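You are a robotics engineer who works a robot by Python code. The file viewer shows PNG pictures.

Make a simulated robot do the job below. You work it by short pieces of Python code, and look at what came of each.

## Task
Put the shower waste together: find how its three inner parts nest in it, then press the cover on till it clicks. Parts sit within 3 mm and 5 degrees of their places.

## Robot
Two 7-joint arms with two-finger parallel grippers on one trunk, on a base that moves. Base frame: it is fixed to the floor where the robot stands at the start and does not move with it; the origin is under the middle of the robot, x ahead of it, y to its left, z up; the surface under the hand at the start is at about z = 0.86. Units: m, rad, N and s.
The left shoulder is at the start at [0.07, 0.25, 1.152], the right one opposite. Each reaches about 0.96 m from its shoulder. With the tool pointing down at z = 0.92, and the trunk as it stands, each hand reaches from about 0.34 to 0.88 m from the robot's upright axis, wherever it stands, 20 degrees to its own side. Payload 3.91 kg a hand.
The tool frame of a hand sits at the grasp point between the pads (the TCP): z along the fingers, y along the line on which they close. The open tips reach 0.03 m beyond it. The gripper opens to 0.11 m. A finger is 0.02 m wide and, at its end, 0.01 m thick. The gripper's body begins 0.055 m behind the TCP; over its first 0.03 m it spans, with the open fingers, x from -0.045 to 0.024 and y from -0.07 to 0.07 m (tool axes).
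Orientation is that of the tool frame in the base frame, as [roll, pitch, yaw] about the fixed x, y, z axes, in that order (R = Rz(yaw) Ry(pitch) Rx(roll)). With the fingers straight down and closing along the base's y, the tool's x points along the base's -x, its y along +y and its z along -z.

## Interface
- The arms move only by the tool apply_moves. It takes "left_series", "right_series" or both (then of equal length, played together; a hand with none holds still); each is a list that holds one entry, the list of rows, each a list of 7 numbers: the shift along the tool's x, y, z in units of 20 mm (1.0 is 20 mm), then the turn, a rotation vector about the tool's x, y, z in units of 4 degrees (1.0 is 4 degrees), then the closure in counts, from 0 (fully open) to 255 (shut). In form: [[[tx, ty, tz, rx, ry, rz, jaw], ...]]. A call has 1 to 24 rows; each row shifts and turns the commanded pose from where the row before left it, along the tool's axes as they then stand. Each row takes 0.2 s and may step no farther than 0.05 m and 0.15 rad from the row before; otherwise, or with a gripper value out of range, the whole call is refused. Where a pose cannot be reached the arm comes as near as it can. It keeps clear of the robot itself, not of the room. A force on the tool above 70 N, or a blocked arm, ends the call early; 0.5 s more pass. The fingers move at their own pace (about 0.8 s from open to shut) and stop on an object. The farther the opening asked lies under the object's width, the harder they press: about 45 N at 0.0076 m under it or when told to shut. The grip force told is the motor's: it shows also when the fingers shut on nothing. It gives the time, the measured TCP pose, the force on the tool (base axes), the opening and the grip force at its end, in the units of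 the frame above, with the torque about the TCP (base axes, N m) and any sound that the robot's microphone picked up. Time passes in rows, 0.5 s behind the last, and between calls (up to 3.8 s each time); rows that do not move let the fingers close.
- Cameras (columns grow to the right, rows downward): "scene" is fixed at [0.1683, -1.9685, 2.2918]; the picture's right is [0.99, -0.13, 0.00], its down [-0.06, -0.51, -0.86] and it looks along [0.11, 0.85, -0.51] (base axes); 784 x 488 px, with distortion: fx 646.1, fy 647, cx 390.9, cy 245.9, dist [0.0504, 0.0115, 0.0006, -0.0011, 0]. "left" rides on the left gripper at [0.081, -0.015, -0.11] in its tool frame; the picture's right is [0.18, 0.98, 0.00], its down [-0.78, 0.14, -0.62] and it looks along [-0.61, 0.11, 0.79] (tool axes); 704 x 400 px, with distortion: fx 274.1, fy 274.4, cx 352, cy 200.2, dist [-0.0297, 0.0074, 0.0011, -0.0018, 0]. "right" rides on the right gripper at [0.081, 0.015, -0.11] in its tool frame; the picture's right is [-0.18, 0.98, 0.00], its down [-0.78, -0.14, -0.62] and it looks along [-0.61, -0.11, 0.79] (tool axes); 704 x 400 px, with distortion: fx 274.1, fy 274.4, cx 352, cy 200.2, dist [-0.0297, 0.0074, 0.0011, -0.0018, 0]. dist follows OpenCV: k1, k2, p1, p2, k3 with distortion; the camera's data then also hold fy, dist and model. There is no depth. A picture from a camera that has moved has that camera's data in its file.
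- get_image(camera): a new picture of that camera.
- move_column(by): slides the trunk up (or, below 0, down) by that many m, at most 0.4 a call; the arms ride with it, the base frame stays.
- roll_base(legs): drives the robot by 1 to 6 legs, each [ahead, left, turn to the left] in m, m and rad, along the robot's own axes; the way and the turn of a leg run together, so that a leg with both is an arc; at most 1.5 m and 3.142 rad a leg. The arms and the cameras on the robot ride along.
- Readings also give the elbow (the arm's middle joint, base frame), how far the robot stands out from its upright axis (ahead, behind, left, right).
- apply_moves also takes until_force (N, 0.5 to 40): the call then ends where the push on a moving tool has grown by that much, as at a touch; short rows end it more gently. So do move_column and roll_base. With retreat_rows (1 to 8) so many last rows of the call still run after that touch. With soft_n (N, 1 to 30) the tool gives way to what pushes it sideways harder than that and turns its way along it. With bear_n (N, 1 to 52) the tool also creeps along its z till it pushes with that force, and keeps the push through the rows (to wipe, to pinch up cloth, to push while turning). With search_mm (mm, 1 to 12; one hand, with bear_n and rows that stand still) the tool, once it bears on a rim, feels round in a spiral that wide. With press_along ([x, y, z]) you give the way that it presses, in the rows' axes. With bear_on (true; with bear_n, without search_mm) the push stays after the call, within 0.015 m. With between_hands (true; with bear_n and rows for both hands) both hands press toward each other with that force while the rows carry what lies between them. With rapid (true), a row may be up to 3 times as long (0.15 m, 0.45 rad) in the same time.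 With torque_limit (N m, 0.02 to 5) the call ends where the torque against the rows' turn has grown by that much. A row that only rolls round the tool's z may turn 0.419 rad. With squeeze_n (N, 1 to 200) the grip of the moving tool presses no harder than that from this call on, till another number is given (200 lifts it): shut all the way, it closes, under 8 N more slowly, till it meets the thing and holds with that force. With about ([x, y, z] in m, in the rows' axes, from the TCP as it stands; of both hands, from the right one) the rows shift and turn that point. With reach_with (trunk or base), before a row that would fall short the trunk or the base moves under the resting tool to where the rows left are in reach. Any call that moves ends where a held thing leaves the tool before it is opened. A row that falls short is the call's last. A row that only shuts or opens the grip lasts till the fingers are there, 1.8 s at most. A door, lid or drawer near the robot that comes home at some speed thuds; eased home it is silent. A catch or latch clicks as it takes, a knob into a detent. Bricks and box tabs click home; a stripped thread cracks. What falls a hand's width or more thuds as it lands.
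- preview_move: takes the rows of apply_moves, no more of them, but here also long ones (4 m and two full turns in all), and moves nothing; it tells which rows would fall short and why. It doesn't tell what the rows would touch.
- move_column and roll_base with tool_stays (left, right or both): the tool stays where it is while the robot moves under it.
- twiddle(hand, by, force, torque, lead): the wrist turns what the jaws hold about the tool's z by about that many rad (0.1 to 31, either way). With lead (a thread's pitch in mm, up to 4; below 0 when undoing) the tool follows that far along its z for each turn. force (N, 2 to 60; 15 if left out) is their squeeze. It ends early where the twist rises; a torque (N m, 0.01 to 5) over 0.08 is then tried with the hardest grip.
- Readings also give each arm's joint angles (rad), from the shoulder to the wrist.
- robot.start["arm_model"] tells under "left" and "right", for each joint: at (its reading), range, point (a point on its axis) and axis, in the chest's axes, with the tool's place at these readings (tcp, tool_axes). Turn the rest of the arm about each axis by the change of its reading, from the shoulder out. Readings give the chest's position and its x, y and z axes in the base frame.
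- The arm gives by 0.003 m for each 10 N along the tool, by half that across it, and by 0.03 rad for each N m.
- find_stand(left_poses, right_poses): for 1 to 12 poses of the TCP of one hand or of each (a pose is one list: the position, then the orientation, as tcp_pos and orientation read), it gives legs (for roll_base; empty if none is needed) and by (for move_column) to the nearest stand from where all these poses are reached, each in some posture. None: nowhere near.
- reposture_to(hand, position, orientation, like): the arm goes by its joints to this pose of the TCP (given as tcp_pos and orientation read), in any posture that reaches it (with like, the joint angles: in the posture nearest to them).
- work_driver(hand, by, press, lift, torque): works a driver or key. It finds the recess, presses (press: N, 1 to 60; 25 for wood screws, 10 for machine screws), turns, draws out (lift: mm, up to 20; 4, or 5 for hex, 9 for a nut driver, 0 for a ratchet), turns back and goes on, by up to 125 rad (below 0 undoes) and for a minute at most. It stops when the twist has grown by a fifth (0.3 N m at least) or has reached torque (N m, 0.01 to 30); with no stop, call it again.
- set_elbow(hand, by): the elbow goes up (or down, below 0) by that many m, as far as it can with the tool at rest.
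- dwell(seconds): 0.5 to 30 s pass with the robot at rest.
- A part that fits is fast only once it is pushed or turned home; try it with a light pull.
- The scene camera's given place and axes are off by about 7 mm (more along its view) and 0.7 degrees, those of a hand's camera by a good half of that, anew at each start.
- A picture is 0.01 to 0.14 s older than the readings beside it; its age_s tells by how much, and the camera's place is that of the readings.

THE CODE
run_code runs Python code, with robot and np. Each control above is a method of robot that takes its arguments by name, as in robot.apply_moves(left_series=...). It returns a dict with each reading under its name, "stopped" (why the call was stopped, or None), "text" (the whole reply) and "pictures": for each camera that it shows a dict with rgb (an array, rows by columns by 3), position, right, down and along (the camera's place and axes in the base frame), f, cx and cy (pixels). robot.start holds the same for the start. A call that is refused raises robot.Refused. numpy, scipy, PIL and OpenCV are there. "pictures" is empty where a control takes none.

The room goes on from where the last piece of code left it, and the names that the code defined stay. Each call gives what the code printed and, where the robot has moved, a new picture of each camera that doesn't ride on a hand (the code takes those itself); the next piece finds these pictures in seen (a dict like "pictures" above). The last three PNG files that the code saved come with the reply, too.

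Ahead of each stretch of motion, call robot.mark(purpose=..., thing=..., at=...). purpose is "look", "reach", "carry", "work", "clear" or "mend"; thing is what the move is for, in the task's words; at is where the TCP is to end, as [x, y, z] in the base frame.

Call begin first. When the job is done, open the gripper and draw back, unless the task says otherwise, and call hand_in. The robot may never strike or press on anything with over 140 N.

Request:
begin()

```text
The code runs in /workdir/runs/start0.
clock: 0.0
left_tcp_pos: [0.529, -0.0984, 1.2219]
left_orientation: [-3.141, 0.0, 3.141]
left_wrist_force: [0.8, -0.2, 0.1]
left_moment: [0.02, -0.02, 0.02]
left_gripper_width: 0.1101
left_finger_force: 0.0
left_joint angles: [2.019, 0.054, -1.47, 1.34, -1.155, 1.78, -1.787]
left_elbow: [0.4309, 0.2529, 1.3246]
right_tcp_pos: [0.3635, -0.4714, 1.192]
right_orientation: [-3.141, -0.001, -3.142]
right_wrist_force: [-0.2, 1.4, -0.2]
right_moment: [-0.02, -0.02, -0.01]
right_gripper_width: 0.1099
right_finger_force: 0.0
right_joint angles: [0.316, 1.813, 0.209, 2.061, -1.094, 1.906, -2.583]
right_elbow: [0.0563, -0.6366, 1.255]
trunk travel left (down, up): [-0.587, 0.353]
robot x, y, heading: [0.0011, -0.0003, 0.004]
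stands out: [0.576, 0.29, 0.318, 0.72]
chest position: [0.0026, -0.0012, 1.1522]
chest axes: [[1.0, 0.0, -0.003], [0.0, 1.0, 0.0021], [0.003, -0.0021, 1.0]]
at 0 s; pictures: scene
```

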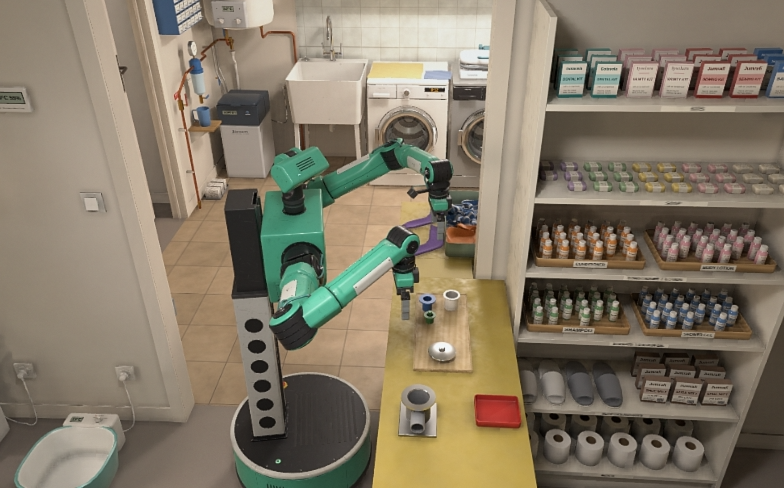

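```python
from PIL import Image
import cv2, json
def save(p,name,scale=1,crop=None):
    im=Image.fromarray(np.asarray(p['rgb']).astype('uint8'))
    if crop: im=im.crop(crop)
    if scale!=1: im=im.resize((int(im.width*scale),int(im.height*scale)),Image.LANCZOS)
    im.save(name)
s=robot.get_image(camera='scene')['pictures']['scene']
l=robot.get_image(camera='left')['pictures']['left']
r=robot.get_image(camera='right')['pictures']['right']
for p in (s,l,r): print({k:v for k,v in p.items() if k!='rgb'})
save(s,'s.png',5,(360,260,540,460))
save(l,'l.png',2);save(r,'r.png',2)
print(robot.start.keys())
print(robot.start['arm_model'])
```

```text
{'position': array([ 0.1683, -1.9685,  2.2918]), 'right': array([ 0.992, -0.126,  0.   ]), 'down': array([-0.0648, -0.51  , -0.8577]), 'along': array([ 0.1081,  0.8509, -0.5141]), 'f': 646.1, 'cx': 390.9, 'cy': 245.9, 'fy': 647.0, 'dist': array([ 0.0504,  0.0115,  0.0006, -0.0011,  0.    ]), 'model': 'radial', 'age_s': 0.125}
{'position': array([ 0.4477, -0.1142,  1.3326]), 'right': array([-1.782e-01,  9.839e-01, -2.000e-04]), 'down': array([0.7753, 0.1406, 0.6157]), 'along': array([ 0.6059,  0.1096, -0.788 ]), 'f': 274.1, 'cx': 352.0, 'cy': 200.2, 'fy': 274.4, 'dist': array([-0.0297,  0.0074,  0.0011, -0.0018,  0.    ]), 'model': 'radial', 'age_s': 0.107}
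{'position': array([ 0.2837, -0.4559,  1.304 ]), 'right': array([1.770e-01, 9.843e-01, 3.000e-04]), 'down': array([ 0.7757, -0.1397,  0.6155]), 'along': array([ 0.6057, -0.1088, -0.7882]), 'f': 274.1, 'cx': 352.0, 'cy': 200.2, 'fy': 274.4, 'dist': array([-0.0297,  0.0074,  0.0011, -0.0018,  0.    ]), 'model': 'radial', 'age_s': 0.112}
dict_keys(['stopped', 'text', 'clock', 'left_tcp_pos', 'left_orientation', 'left_wrist_force', 'left_moment', 'left_gripper_width', 'left_finger_force', 'left_joint angles', 'left_elbow', 'right_tcp_pos', 'right_orientation', 'right_wrist_force', 'right_moment', 'right_gripper_width', 'right_finger_force', 'right_joint angles', 'right_elbow', 'trunk travel left (down, up)', 'robot x, y, heading', 'stands out', 'chest position', 'chest axes', 'pictures', 'arm_model'])
{'left': {'at': [2.02004, 0.05428, -1.47044, 1.34059, -1.15611, 1.78006, -1.78722], 'range': [[-1.15192, 2.96706], [-0.40143, 2.56563], [-2.56563, 2.56563], [0.03491, 2.51327], [-2.86234, 2.86234], [-2.00713, 2.00713], [-3.00197, 3.00197]], 'point': [[0.0665, 0.1768, 0.0002], [0.0665, 0.2524, 0.0], [0.1743, 0.259, 0.0524], [0.4259, 0.2546, 0.1768], [0.4682, 0.1472, 0.21], [0.5209, -0.0929, 0.2634], [0.5212, -0.0931, 0.2084]], 'axis': [[0.0, -1.0, 0.0021], [-0.4371, 0.0019, 0.8994], [-0.8981, -0.0552, -0.4363], [0.4397, -0.1019, -0.8923], [-0.2096, 0.9545, -0.2123], [0.9765, 0.2156, 0.0051], [-0.006, 0.0035, 1.0]], 'slides': [False, False, False, False, False, False, False], 'tcp': [0.522, -0.0936, 0.0734], 'tool_axes': [[-1.0, -0.0008, -0.006], [-0.0008, 1.0, -0.0035], [0.006, -0.0035, -1.0]]}, 'right': {'at': [0.3159, 1.8141, 0.20979, 2.06106, -1.0938, 1.9059, -2.58309], 'range': [[-1.15192, 2.96706], [-0.40143, 2.56563], [-2.56563, 2.56563], [0.03491, 2.51327], [-2.86234, 2.86234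], [-2.00713, 2.00713], [-3.00197, 3.00197]], 'point': [[0.0665, -0.172, 0.0009], [0.0665, -0.2476, 0.001], [0.0575, -0.364, 0.0287], [0.0536, -0.6346, 0.1033], [0.1551, -0.5918, 0.1513], [0.3561, -0.4656, 0.2346], [0.3564, -0.4657, 0.1796]], 'axis': [[0.0, -1.0, 0.0021], [-0.9496, -0.0006, -0.3135], [-0.0755, -0.9701, 0.2308], [-0.4954, 0.2374, 0.8356], [0.799, 0.5019, 0.3311], [-0.5302, 0.8478, -0.0056], [0.0051, -0.0035, -1.0]], 'slides': [False, False, False, False, False, False, False], 'tcp': [0.3571, -0.4662, 0.0446], 'tool_axes': [[-1.0, -0.0003, -0.0051], [-0.0003, 1.0, -0.0035], [0.0051, -0.0035, -1.0]]}}
at 0 s; pictures: s.png, l.png, r.png
```

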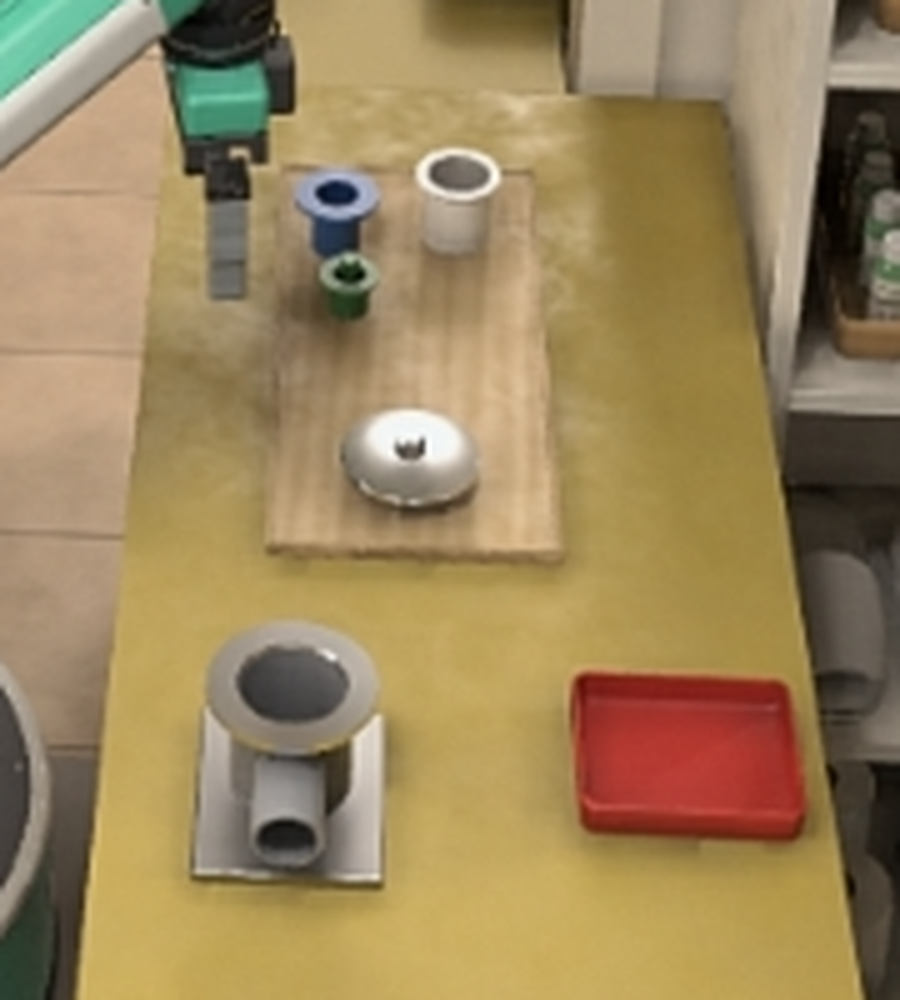

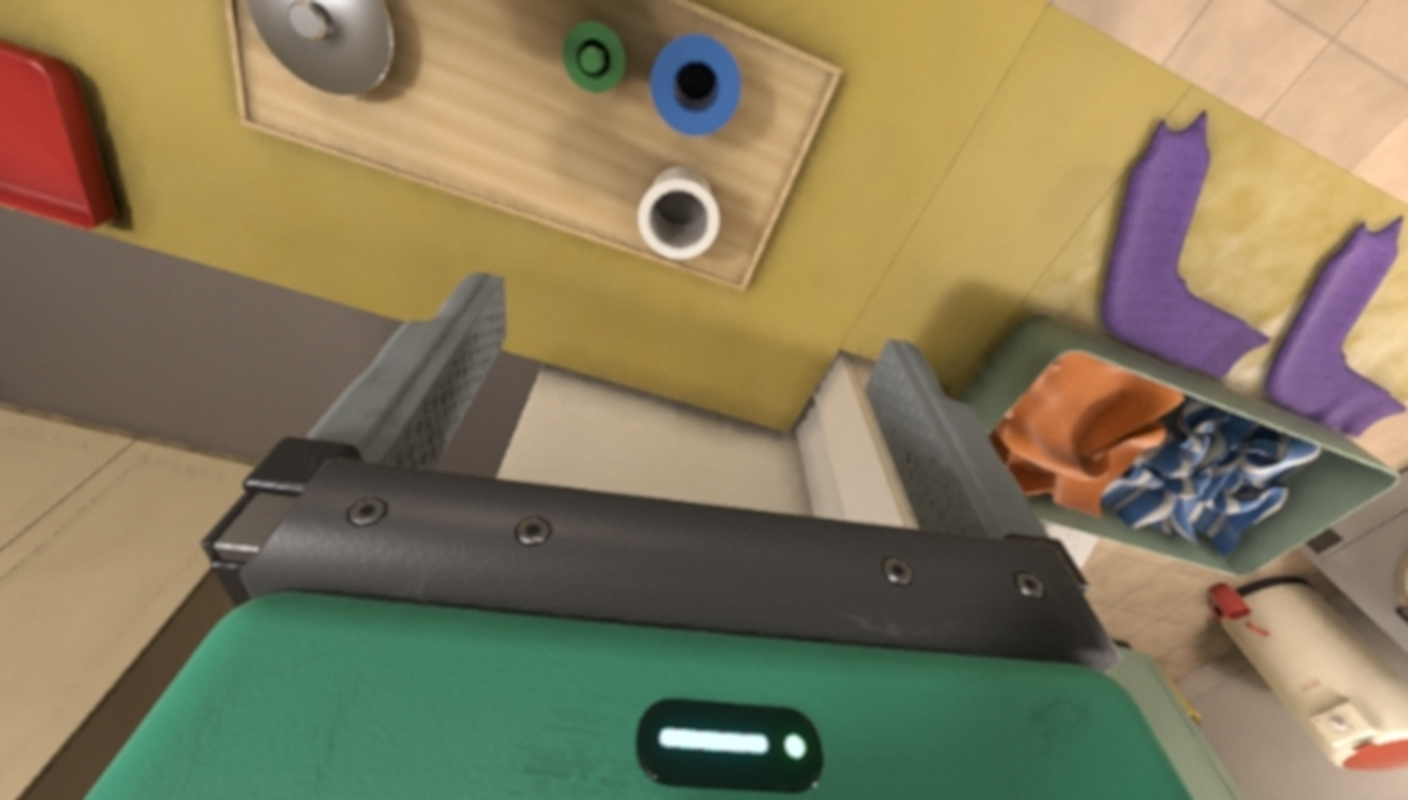

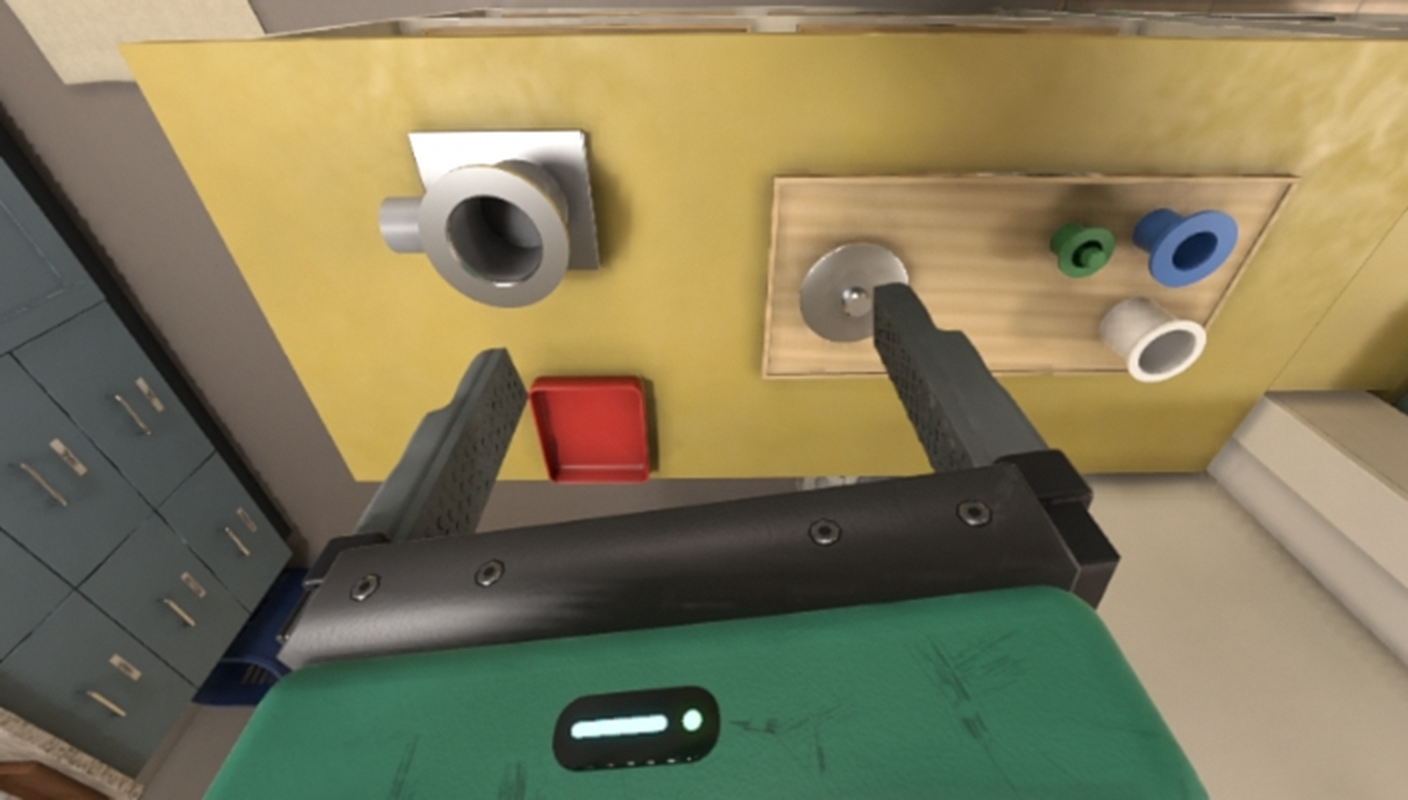

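```python
def grab(cam,n=6):
    ps=[robot.get_image(camera=cam)['pictures'][cam] for _ in range(n)]
    p=dict(ps[-1]); p['rgb']=np.mean([np.asarray(q['rgb'],float) for q in ps],0)
    return p
S0=grab('scene');L0=grab('left');R0=grab('right')
def zoom(p,crop,sc,name=None):
    x0,y0,x1,y1=crop
    a=np.asarray(p['rgb'],np.float32)[y0:y1,x0:x1]
    b=cv2.resize(a,None,fx=sc,fy=sc,interpolation=cv2.INTER_CUBIC).clip(0,255).astype('uint8')
    if name: Image.fromarray(b).save(name)
    return b
zoom(L0,(260,0,400,140),7,'l.png')
zoom(R0,(510,90,630,200),8,'r.png')
zoom(R0,(180,55,310,165),8,'r2.png')
```

```text
at 0 s; pictures: l.png, r.png, r2.png
```

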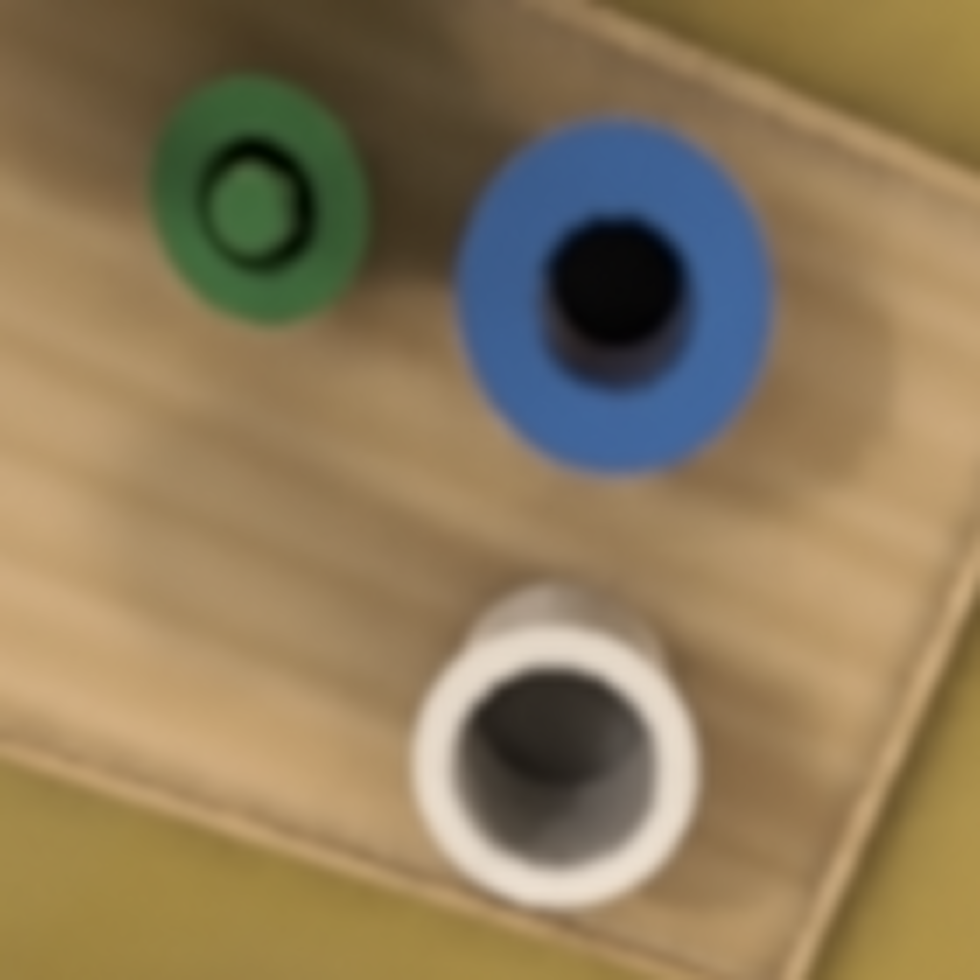

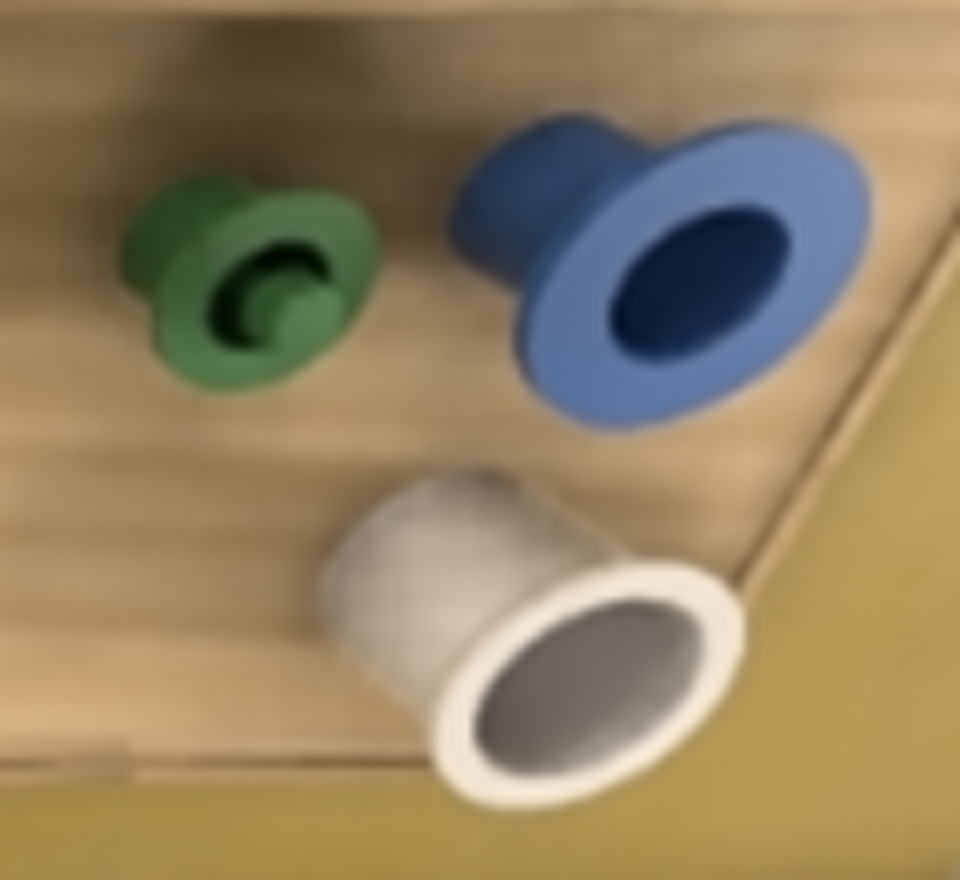

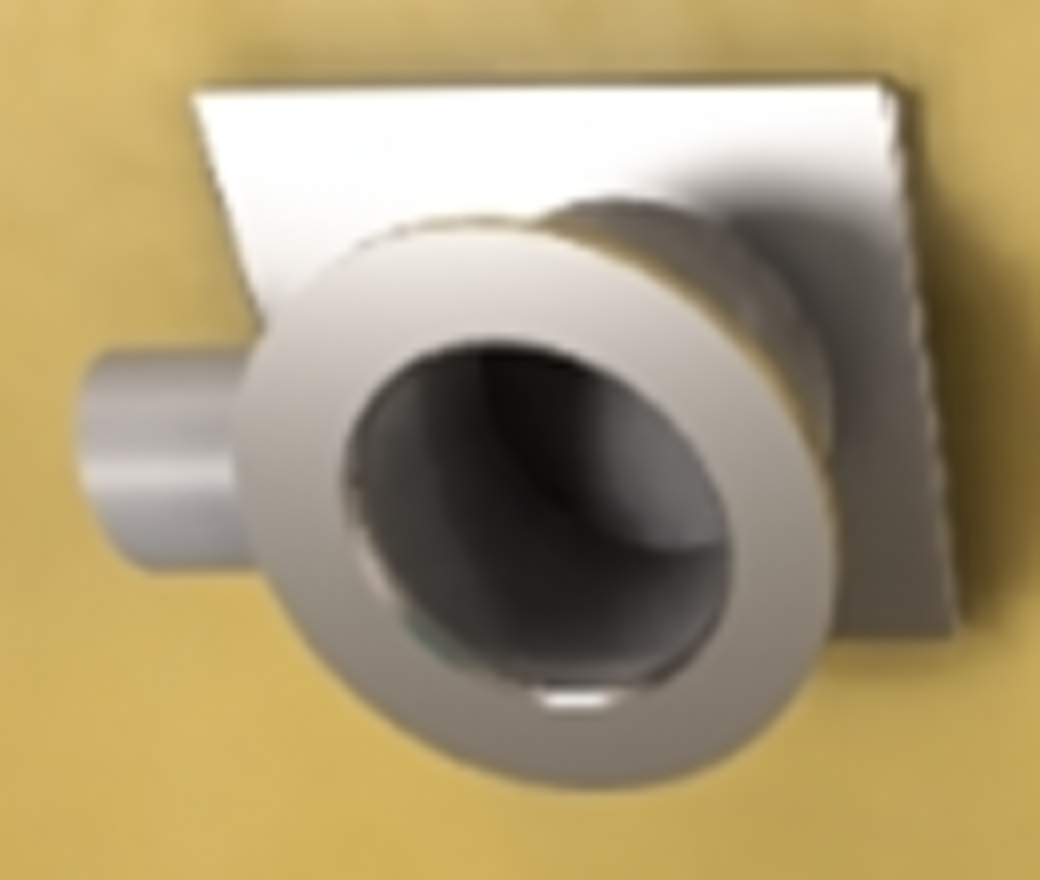

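```python
from scipy.optimize import least_squares
from scipy.spatial.transform import Rotation as Rot
from scipy.ndimage import map_coordinates, gaussian_filter1d
np.set_printoptions(precision=4,suppress=True,linewidth=150)
def camR(p):
    M=np.array([p['right'],p['down'],p['along']],float)
    u,_,vt=np.linalg.svd(M); return u@vt
def Kof(p): return np.array([[p['f'],0,p['cx']],[0,p['fy'],p['cy']],[0,0,1.]])
def proj(p,X):
    X=np.atleast_2d(np.asarray(X,float)); c=(X-p['position'])@camR(p).T
    x=c[:,0]/c[:,2];y=c[:,1]/c[:,2];k1,k2,p1,p2,k3=p['dist'];r2=x*x+y*y
    d=1+k1*r2+k2*r2**2+k3*r2**3
    xd=x*d+2*p1*x*y+p2*(r2+2*x*x);yd=y*d+p1*(r2+2*y*y)+2*p2*x*y
    return np.c_[xd*p['f']+p['cx'],yd*p['fy']+p['cy']]
def rays(p,uv):
    uv=np.atleast_2d(np.asarray(uv,float))
    n=cv2.undistortPointsIter(uv.reshape(-1,1,2),Kof(p),np.array(p['dist'],float),None,None,(cv2.TERM_CRITERIA_COUNT|cv2.TERM_CRITERIA_EPS,50,1e-9)).reshape(-1,2)
    d=np.c_[n,np.ones(len(n))]@camR(p); return d/np.linalg.norm(d,axis=1,keepdims=True)
def onz(p,uv,z):
    d=rays(p,uv); t=(z-p['position'][2])/d[:,2]; return p['position']+d*t[:,None]
def tri(obs):
    A=np.zeros((3,3));b=np.zeros(3)
    for p,uv in obs:
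        d=rays(p,uv)[0];M=np.eye(3)-np.outer(d,d);A+=M;b+=M@p['position']
    X=np.linalg.solve(A,b); return X,[ (proj(p,X)[0]-uv).round(1) for p,uv in obs]
def zp(crop,sc,u,v): return np.array([crop[0]+(u+.5)/sc-.5,crop[1]+(v+.5)/sc-.5])
cl=(260,0,400,140);cr=(510,90,630,200);cs=(360,260,540,460);cr2=(180,55,310,165)
print('white',tri([(L0,zp(cl,7,555,765)),(R0,zp(cr,8,588,686))]))
print('blue',tri([(L0,zp(cl,7,616,300)),(R0,zp(cr,8,700,284))]))
print('green',tri([(L0,zp(cl,7,260,202)),(R0,zp(cr,8,270,296))]))
print('green knob',tri([(L0,zp(cl,7,254,207)),(R0,zp(cr,8,308,318))]))
print('white3',tri([(L0,zp(cl,7,555,765)),(R0,zp(cr,8,588,686)),(S0,zp(cs,5,458,173))]))
print('body',tri([(R0,zp(cr2,8,538,525)),(S0,zp(cs,5,293,682))]))
print('cover knob',tri([(L0,(154,9.5)),(R0,(428,151))]))
print('board corner',tri([(L0,(421,35)),(R0,(650,88.5))]), tri([(L0,(121,62)),(R0,(381,189))]))
zoom(S0,(390,370,450,445),13,'s.png')
zoom(S0,(405,280,475,370),11,'s2.png')
a=zoom(R0,(390,110,470,180),8);b=zoom(L0,(115,0,215,70),8)
Image.fromarray(np.hstack([a,b])).save('c.png')
```

```text
white (array([ 0.5985, -0.1083,  0.9142]), [array([-0.5,  0.7]), array([ 0.4, -0.7])])
blue (array([ 0.5084, -0.1106,  0.9073]), [array([-1. ,  1.5]), array([ 1. , -1.4])])
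green (array([ 0.5061, -0.1827,  0.8903]), [array([-0.8,  1.5]), array([ 0.8, -1.3])])
green knob (array([ 0.5056, -0.182 ,  0.9023]), [array([-0.9,  1.5]), array([ 0.8, -1.4])])
white3 (array([ 0.6052, -0.1067,  0.9287]), [array([-0.5,  8.5]), array([5.8, 7.1]), array([-5.2,  4.8])])
body (array([ 0.407 , -0.6145,  0.9614]), [array([3.8, 9.9]), array([-4.3,  1.6])])
cover knob (array([ 0.5149, -0.3691,  0.8976]), [array([-0.6,  1.1]), array([ 0.3, -1. ])])
board corner (array([ 0.4853, -0.0026,  0.8567]), [array([-1.2,  1.5]), array([ 1.5, -1.5])]) (array([ 0.6   , -0.4547,  0.8681]), [array([-0.5,  0.7]), array([ 0.2, -0.6])])
at 0 s; pictures: s.png, s2.png, c.png
```

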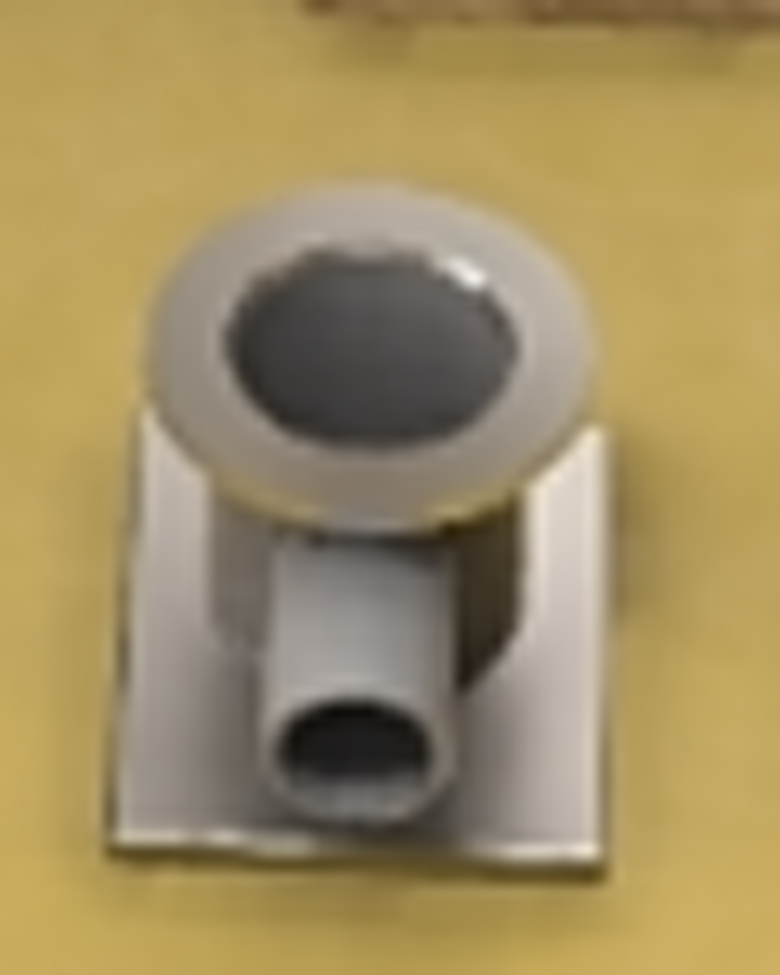

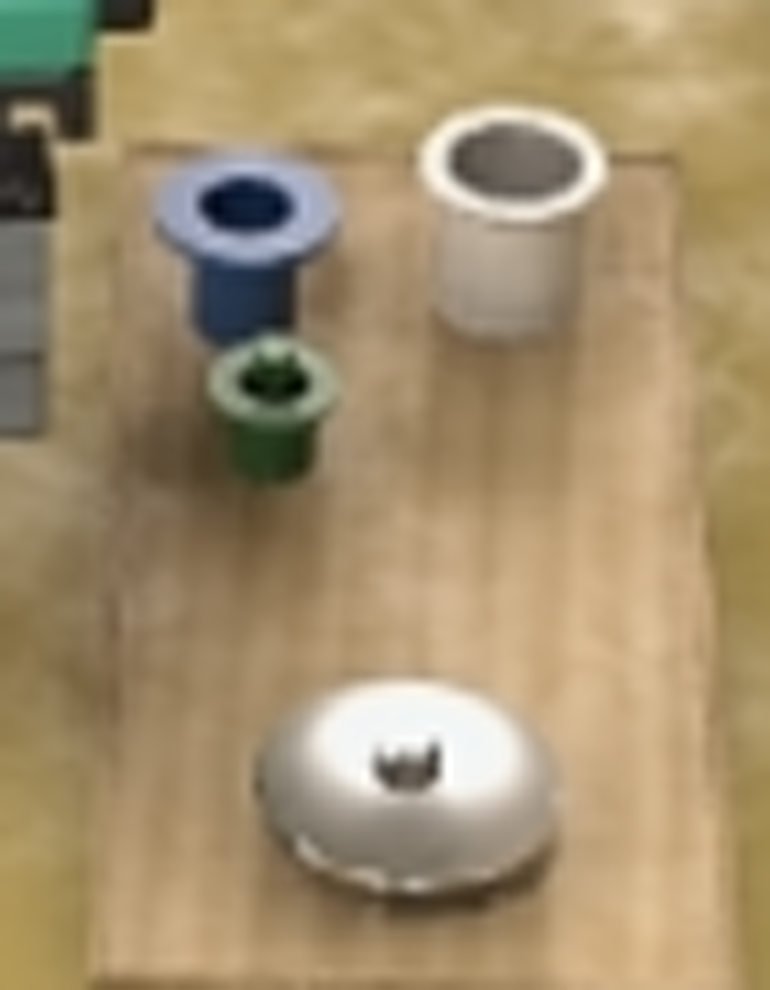

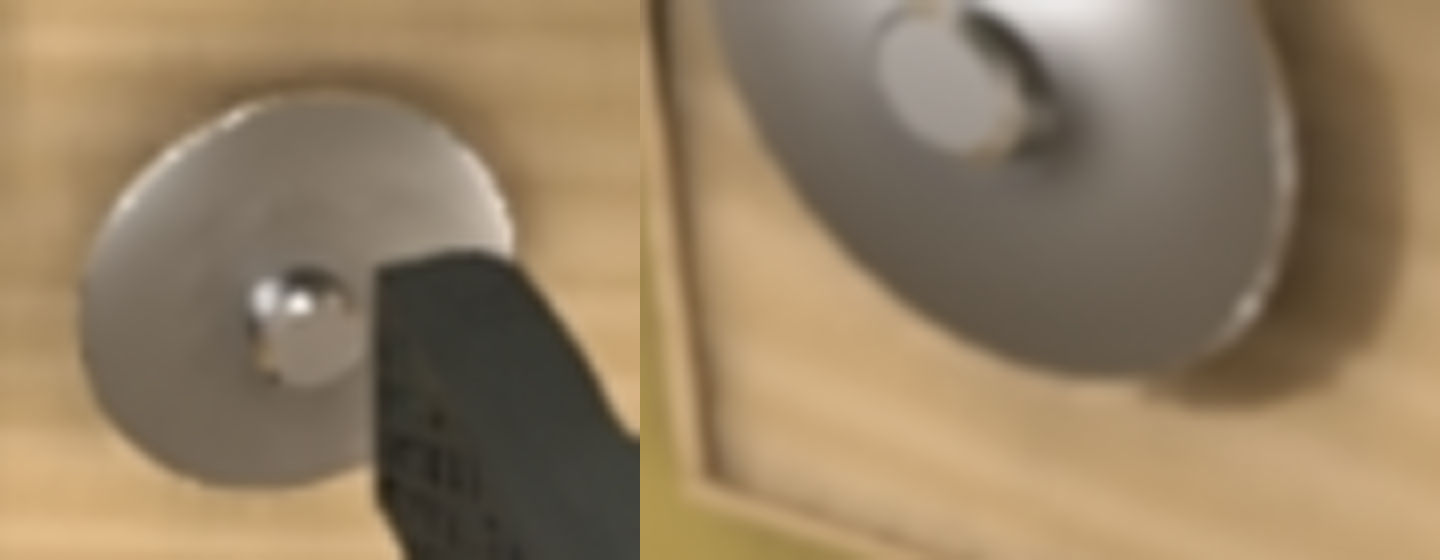

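```python
R0=grab('right',16); S0=grab('scene',12); L0=grab('left',12)
def gam(p,g=0.5,mx=255):
    q=dict(p);q['rgb']=255*np.clip(np.asarray(p['rgb'],float)/mx,0,1)**g;return q
zoom(gam(R0,0.6,130),(215,88,280,150),15,'r2.png')
zoom(gam(S0,0.8,150),(400,382,438,412),25,'s.png')
```

```text
at 0 s; pictures: r2.png, s.png
```

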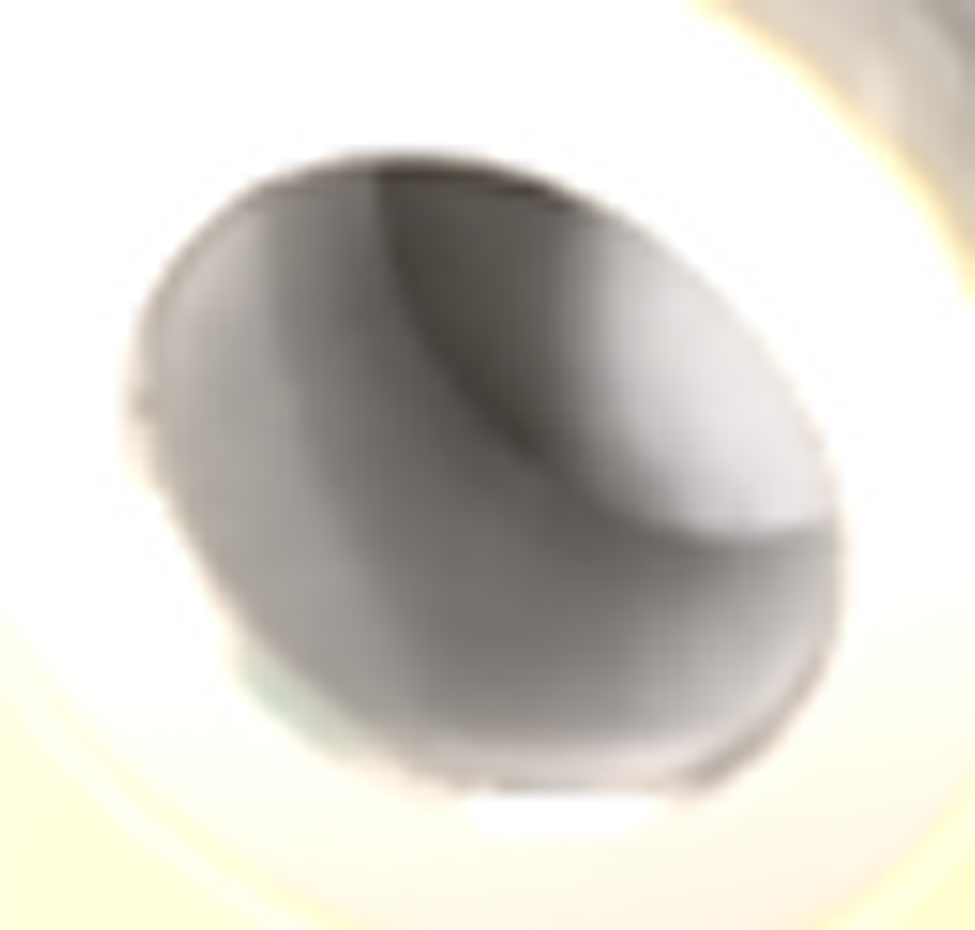

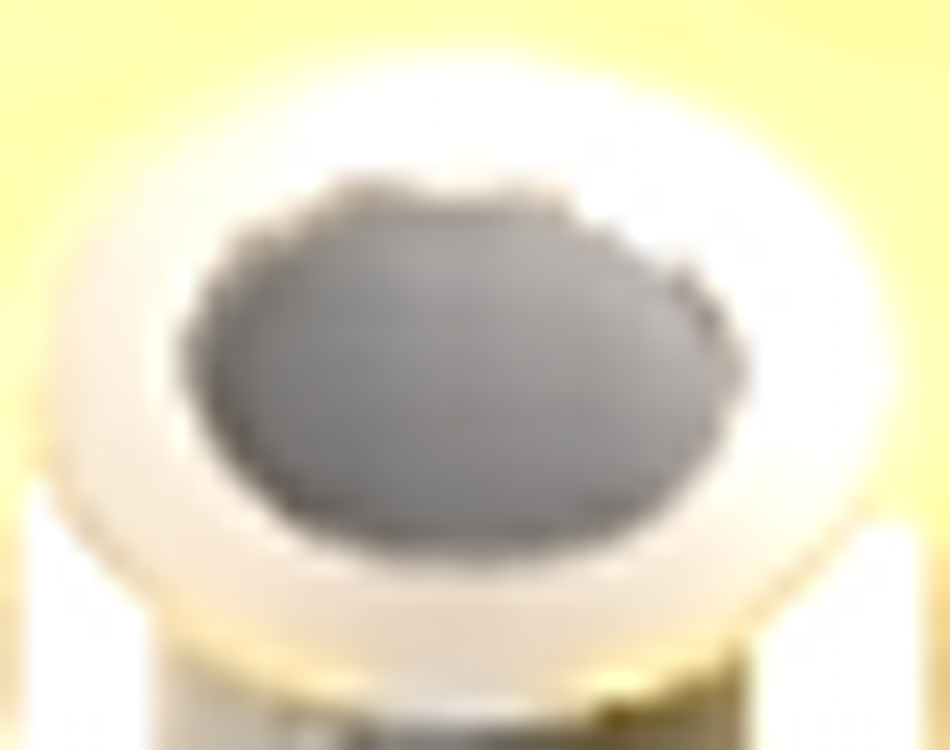

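```python
def circ(c,n=72,a0=0,a1=360):
    t=np.radians(np.linspace(a0,a1,n,endpoint=(a1-a0)<360)); return np.c_[c[0]+c[3]*np.cos(t),c[1]+c[3]*np.sin(t),np.full(n,c[2])]
def edges(p,c,n=72,a0=0,a1=360,w=2.5,minc=6):
    P=proj(p,circ(c,n,a0,a1)); P2=proj(p,circ(c,n,a0+.5,a1+.5)); T=P2-P; T/=np.linalg.norm(T,axis=1,keepdims=True); N=np.c_[-T[:,1],T[:,0]]
    s=np.arange(-w-1,w+1.001,0.1); out=[]; im=np.asarray(p['rgb'],float); H,W=im.shape[:2]
    for q,nn in zip(P,N):
        pts=q+s[:,None]*nn
        if pts[:,0].min()<0 or pts[:,1].min()<0 or pts[:,0].max()>W-1 or pts[:,1].max()>H-1: continue
        v=np.stack([map_coordinates(im[...,k],[pts[:,1],pts[:,0]],order=1) for k in range(3)],1)
        g=np.linalg.norm(gaussian_filter1d(v,5,axis=0,order=1,mode='nearest'),axis=1)*10
        i=10+np.argmax(g[10:-10])
        if g[i]>minc and 10<i<len(s)-11: out.append(pts[i])
    return np.array(out)
def cres(p,c,uv):
    X=onz(p,uv,c[2]); d=X[:,:2]-c[:2]; a=np.arctan2(d[:,1],d[:,0])
    f=lambda a:proj(p,np.c_[c[0]+c[3]*np.cos(a),c[1]+c[3]*np.sin(a),np.full(len(a),c[2])])
    P=f(a);T=f(a+.01)-f(a-.01);T/=np.linalg.norm(T,axis=1,keepdims=True)
    return (uv-P)[:,0]*T[:,1]-(uv-P)[:,1]*T[:,0]
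def fit1(p,c,fix='z',it=3,**kw):
    c=np.array(c,float); idx={'z':[0,1,3],'r':[0,1,2],'zr':[0,1],'xy':[2,3],'xyr':[2]}[fix]
    for _ in range(it):
        uv=edges(p,c,**kw)
        def f(x):
            cc=c.copy();cc[idx]=x;return cres(p,cc,uv)
        r=least_squares(f,c[idx],loss='soft_l1',f_scale=0.3,x_scale=1e-3); c[idx]=r.x
    return c,uv,np.median(np.abs(r.fun))
def overlay(p,cs,crop,sc,name=None,pts=None):
    b=zoom(p,crop,sc).copy()
    for c in cs:
        P=(proj(p,circ(c,120))-crop[:2]+.5)*sc-.5
        for q in P: cv2.circle(b,(int(round(q[0])),int(round(q[1]))),1,(255,0,0),-1)
    if pts is not None:
        for q in (np.array(pts)-crop[:2]+.5)*sc-.5: cv2.circle(b,(int(round(q[0])),int(round(q[1]))),2,(0,255,255),-1)
    if name: Image.fromarray(b).save(name)
    return b
def init(p,uv,z,r): return np.r_[onz(p,uv,z)[0],r]
E={}
for nm,ul,ur,z,ro,ri in [('white',zp(cl,7,555,765),zp(cr,8,588,686),.914,.0315,.022),('blue',zp(cl,7,616,300),zp(cr,8,700,284),.907,.031,.015),('green',zp(cl,7,260,202),zp(cr,8,270,296),.890,.021,.011)]:
    for cn,p,u in(('L0',L0,ul),('R0',R0,ur)):
        for k,rr in(('o',ro),('i',ri)):
            c,uv,e=fit1(p,init(p,u,z,rr),w=2); E[(nm+k,cn)]=uv; print(nm,k,cn,c,len(uv),round(e,2))
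for k,rr in(('o',.054),('i',.035)):
    for cn,p,u in(('R0',R0,zp(cr2,8,538,522)),('S0',S0,zp(cs,5,293,682))):
        c,uv,e=fit1(p,init(p,u,.95,rr),w=3 if cn=='R0' else 1.5); E[('body'+k,cn)]=uv; print('body',k,cn,c,len(uv),round(e,2))
cz=(215,88,280,150)
fl=np.array([zp(cz,15,*q) for q in [(378,190),(395,280),(440,365),(520,440),(600,505),(680,537),(750,543),(815,527)]])
for z in (.86,.865,.87,.88,.89):
    r=least_squares(lambda x:cres(R0,np.r_[x[0],x[1],z,x[2]],fl),[.4,-.61,.033]);print(z,r.x,np.abs(r.fun).max())
for z in (.86,.865): print(onz(R0,[zp(cr2,8,192,94),zp(cr2,8,884,82),zp(cr2,8,955,637)],z))
```

```text
white o L0 [ 0.5988 -0.1074  0.914   0.0314] 72 0.09
white i L0 [ 0.5986 -0.1073  0.914   0.0224] 72 0.1
white o R0 [ 0.6012 -0.1084  0.914   0.0309] 72 0.1
white i R0 [ 0.6012 -0.1082  0.914   0.0226] 72 0.09
blue o L0 [ 0.5072 -0.1097  0.907   0.0309] 72 0.11
blue i L0 [ 0.5075 -0.1094  0.907   0.0152] 71 0.11
blue o R0 [ 0.5106 -0.1123  0.907   0.0305] 72 0.2
blue i R0 [ 0.5108 -0.1115  0.907   0.0157] 72 0.09
green o L0 [ 0.5045 -0.1818  0.89    0.0214] 72 0.1
green i L0 [ 0.5039 -0.181   0.89    0.0103] 62 0.29
green o R0 [ 0.5079 -0.1845  0.89    0.0215] 72 0.18
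green i R0 [ 0.5085 -0.1836  0.89    0.0116] 62 0.09
body o R0 [ 0.3974 -0.6197  0.95    0.0495] 69 0.18
body o S0 [ 0.4214 -0.6011  0.95    0.0523] 71 0.31
body i R0 [ 0.3975 -0.6187  0.95    0.0312] 72 0.49
body i S0 [ 0.4217 -0.5991  0.95    0.0319] 72 0.1
0.86 [ 0.4038 -0.6273  0.0334] 0.6030416138088486
0.865 [ 0.4025 -0.6253  0.033 ] 0.6030416167034646
0.87 [ 0.4011 -0.6234  0.0326] 0.6030416191097534
0.88 [ 0.3984 -0.6196  0.0319] 0.6030415965153073
0.89 [ 0.3957 -0.6157  0.0311] 0.6030416118083699
[[ 0.3344 -0.691   0.86  ]
 [ 0.3564 -0.5626  0.86  ]
 [ 0.4658 -0.5819  0.86  ]]
[[ 0.3338 -0.6883  0.865 ]
 [ 0.3556 -0.5614  0.865 ]
 [ 0.4638 -0.5805  0.865 ]]
at 0 s; pictures: none, as the robot has not moved
```

```python
a=zoom(gam(R0,0.7),(165,165,275,285),7);b=zoom(gam(R0,0.7),(425,130,535,250),7)
Image.fromarray(np.hstack([a,b])).save('c.png')
a=zoom(gam(L0,0.8),(150,125,260,245),7);b=zoom(gam(L0,0.8),(425,160,535,280),7)
Image.fromarray(np.hstack([a,b])).save('c2.png')
a=zoom(S0,(385,250,425,330),12);b=zoom(S0,(415,170,455,250),12)
Image.fromarray(np.hstack([a,b])).save('c3.png')
```

```text
at 0 s; pictures: c.png, c2.png, c3.png
```

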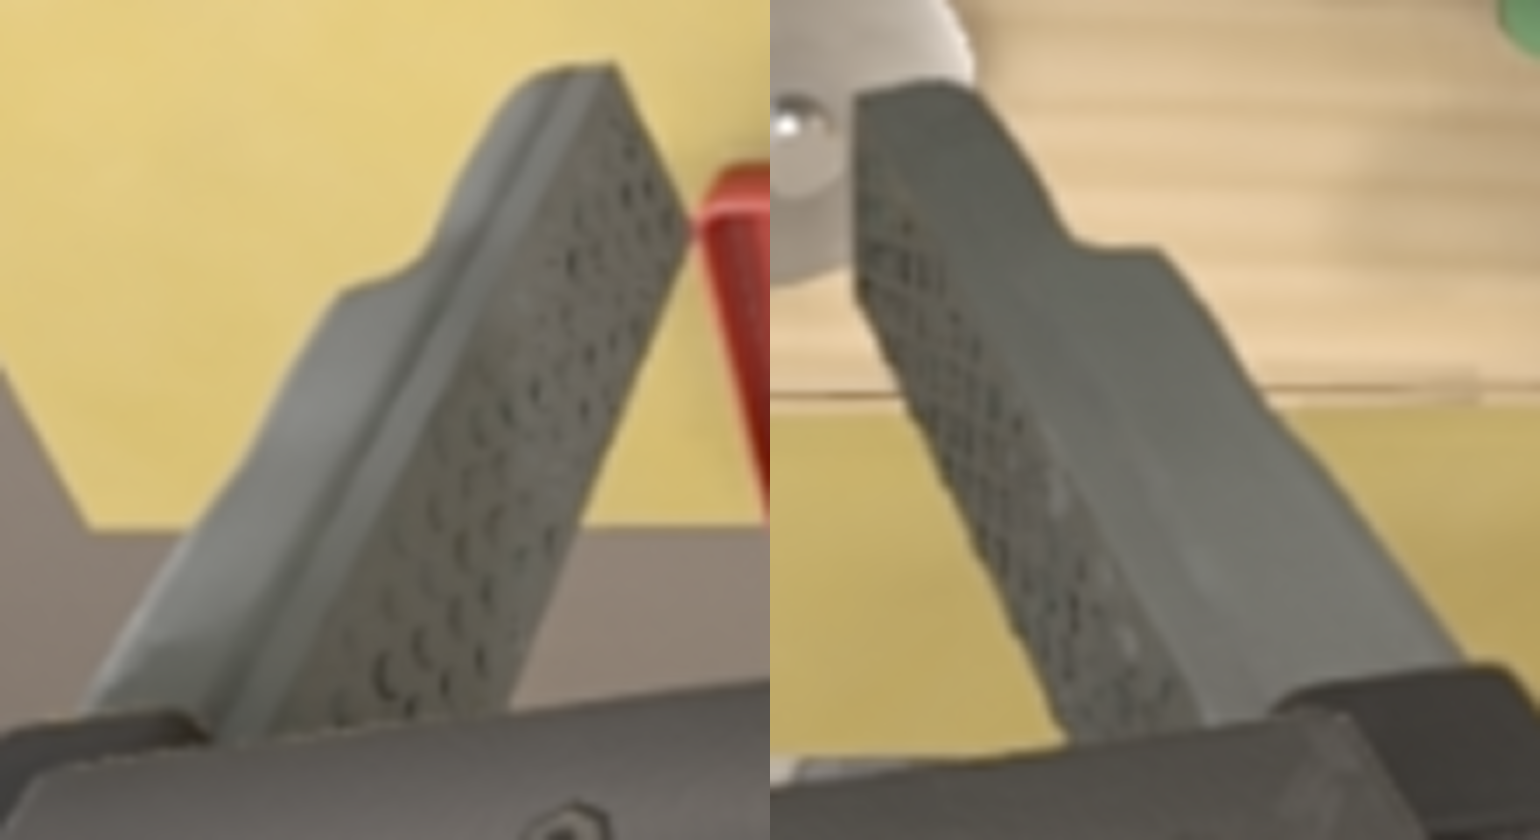

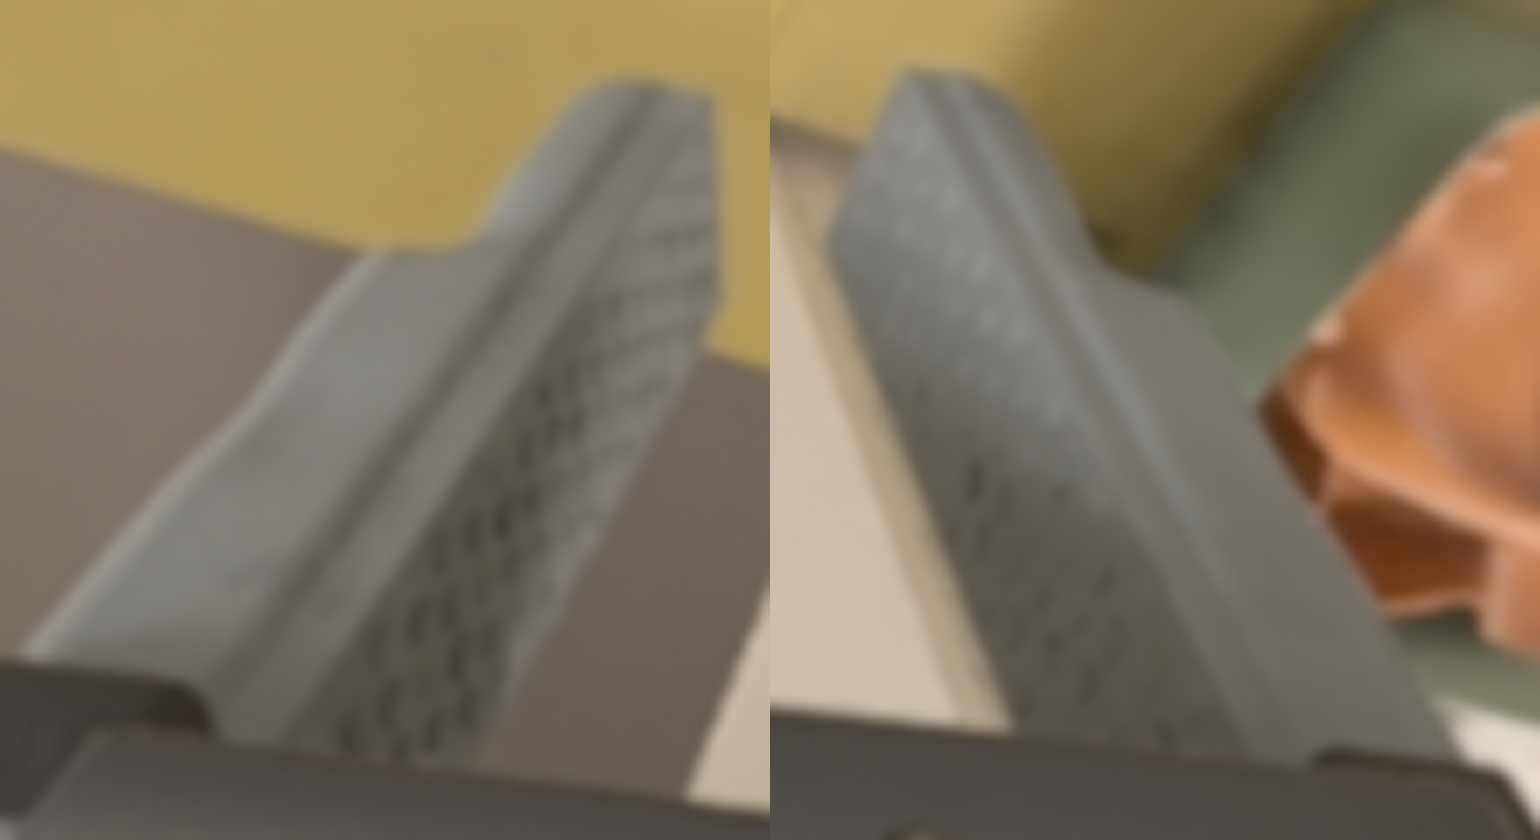

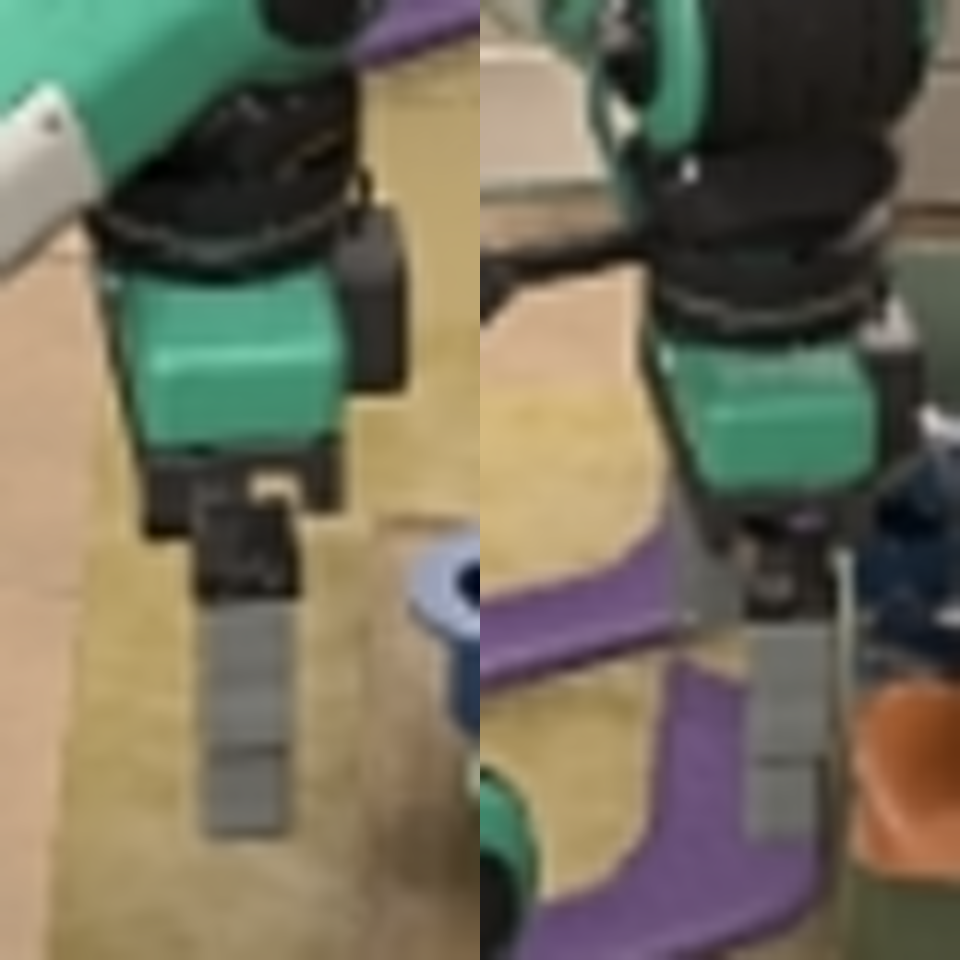

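```python
st=robot.get_image(camera='right')
print(st['text'])
def pose(st,h): return np.array(st[h+'_tcp_pos'],float),Rot.from_euler('xyz',st[h+'_orientation']).as_matrix()
pR,RR=pose(robot.start,'right');pL,RL=pose(robot.start,'left')
def intool(p,pos,R):
    q=dict(p);q['position']=R.T@(p['position']-pos)
    for k in('right','down','along'):q[k]=R.T@p[k]
    return q
RT=intool(R0,pR,RR);LT=intool(L0,pL,RL)
print({k:RT[k] for k in('position','right','down','along')});print({k:LT[k] for k in('position','right','down','along')})
def onax(p,uv,ax,val):
    d=rays(p,uv); t=(val-p['position'][ax])/d[:,ax]; return p['position']+d*t[:,None]
RTn=dict(RT);RTn['position']=np.array([.081,.015,-.11])
c1=(165,165,275,285);c2=(425,130,535,250)
f1=[zp(c1,7,*q) for q in[(614,62),(550,70),(520,88),(490,130),(430,250),(405,272),(342,292),(245,468),(88,700)]]
f2=[zp(c2,7,q[0]-770,q[1]) for q in[(855,95),(935,80),(975,90),(1020,148),(1072,240),(1160,250),(1262,400),(1465,660)]]
print(onax(RTn,f1,0,.01));print(onax(RTn,f2,0,.01))
print(onax(RTn,[zp(c1,7,695,228),zp(c2,7,855-770,295)],0,-.01))
# bottoms
for nm,top,pts in [('white',(0.6012,-0.1083),[(335,635),(322,595),(335,555),(370,510),(420,478),(470,466),(510,472)]),('blue',(0.5107,-0.1116),[(465,262),(448,225),(462,185),(500,142),(550,116),(600,118)]),('green',(0.5083,-0.1838),[(130,290),(118,255),(135,215),(170,185),(210,173),(240,180)])]:
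    uv=np.array([zp(cr,8,*q) for q in pts])
    r=least_squares(lambda x:cres(R0,np.r_[top,x],uv),[.86,.02]);print(nm,r.x,r.fun)
```

```text
taken
{'position': array([ 0.0799,  0.0154, -0.1119]), 'right': array([-0.1766,  0.9844, -0.0011]), 'down': array([-0.7751, -0.1397, -0.6162]), 'along': array([-0.6065, -0.1081,  0.7877])}
{'position': array([ 0.0813, -0.0159, -0.1107]), 'right': array([ 0.1788,  0.9838, -0.0004]), 'down': array([-0.7752,  0.1407, -0.6158]), 'along': array([-0.6058,  0.1104,  0.7879])}
[[ 0.01   -0.054   0.0192]
 [ 0.01   -0.0596  0.0196]
 [ 0.01   -0.0614  0.0175]
 [ 0.01   -0.0619  0.0117]
 [ 0.01   -0.061  -0.0035]
 [ 0.01   -0.062  -0.0057]
 [ 0.01   -0.0662 -0.007 ]
 [ 0.01   -0.0653 -0.0245]
 [ 0.01   -0.0663 -0.0425]]
[[ 0.01    0.0473  0.0203]
 [ 0.01    0.0533  0.0207]
 [ 0.01    0.0556  0.0182]
 [ 0.01    0.056   0.0091]
 [ 0.01    0.0555 -0.0032]
 [ 0.01    0.0601 -0.0058]
 [ 0.01    0.0598 -0.0221]
 [ 0.01    0.0607 -0.0438]]
[[-0.01   -0.0562  0.0237]
 [-0.01    0.0483  0.0235]]
white [0.8586 0.0246] [-0.0646  0.2662  0.2711 -0.1071 -0.2736 -0.1768  0.0121]
blue [0.8589 0.0171] [-0.1893 -0.1855  0.0509  0.0681  0.061   0.22  ]
green [0.8594 0.0141] [-0.1238 -0.0694 -0.0216  0.0343  0.085   0.0993]
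at 0 s; pictures: none, as the robot has not moved
```

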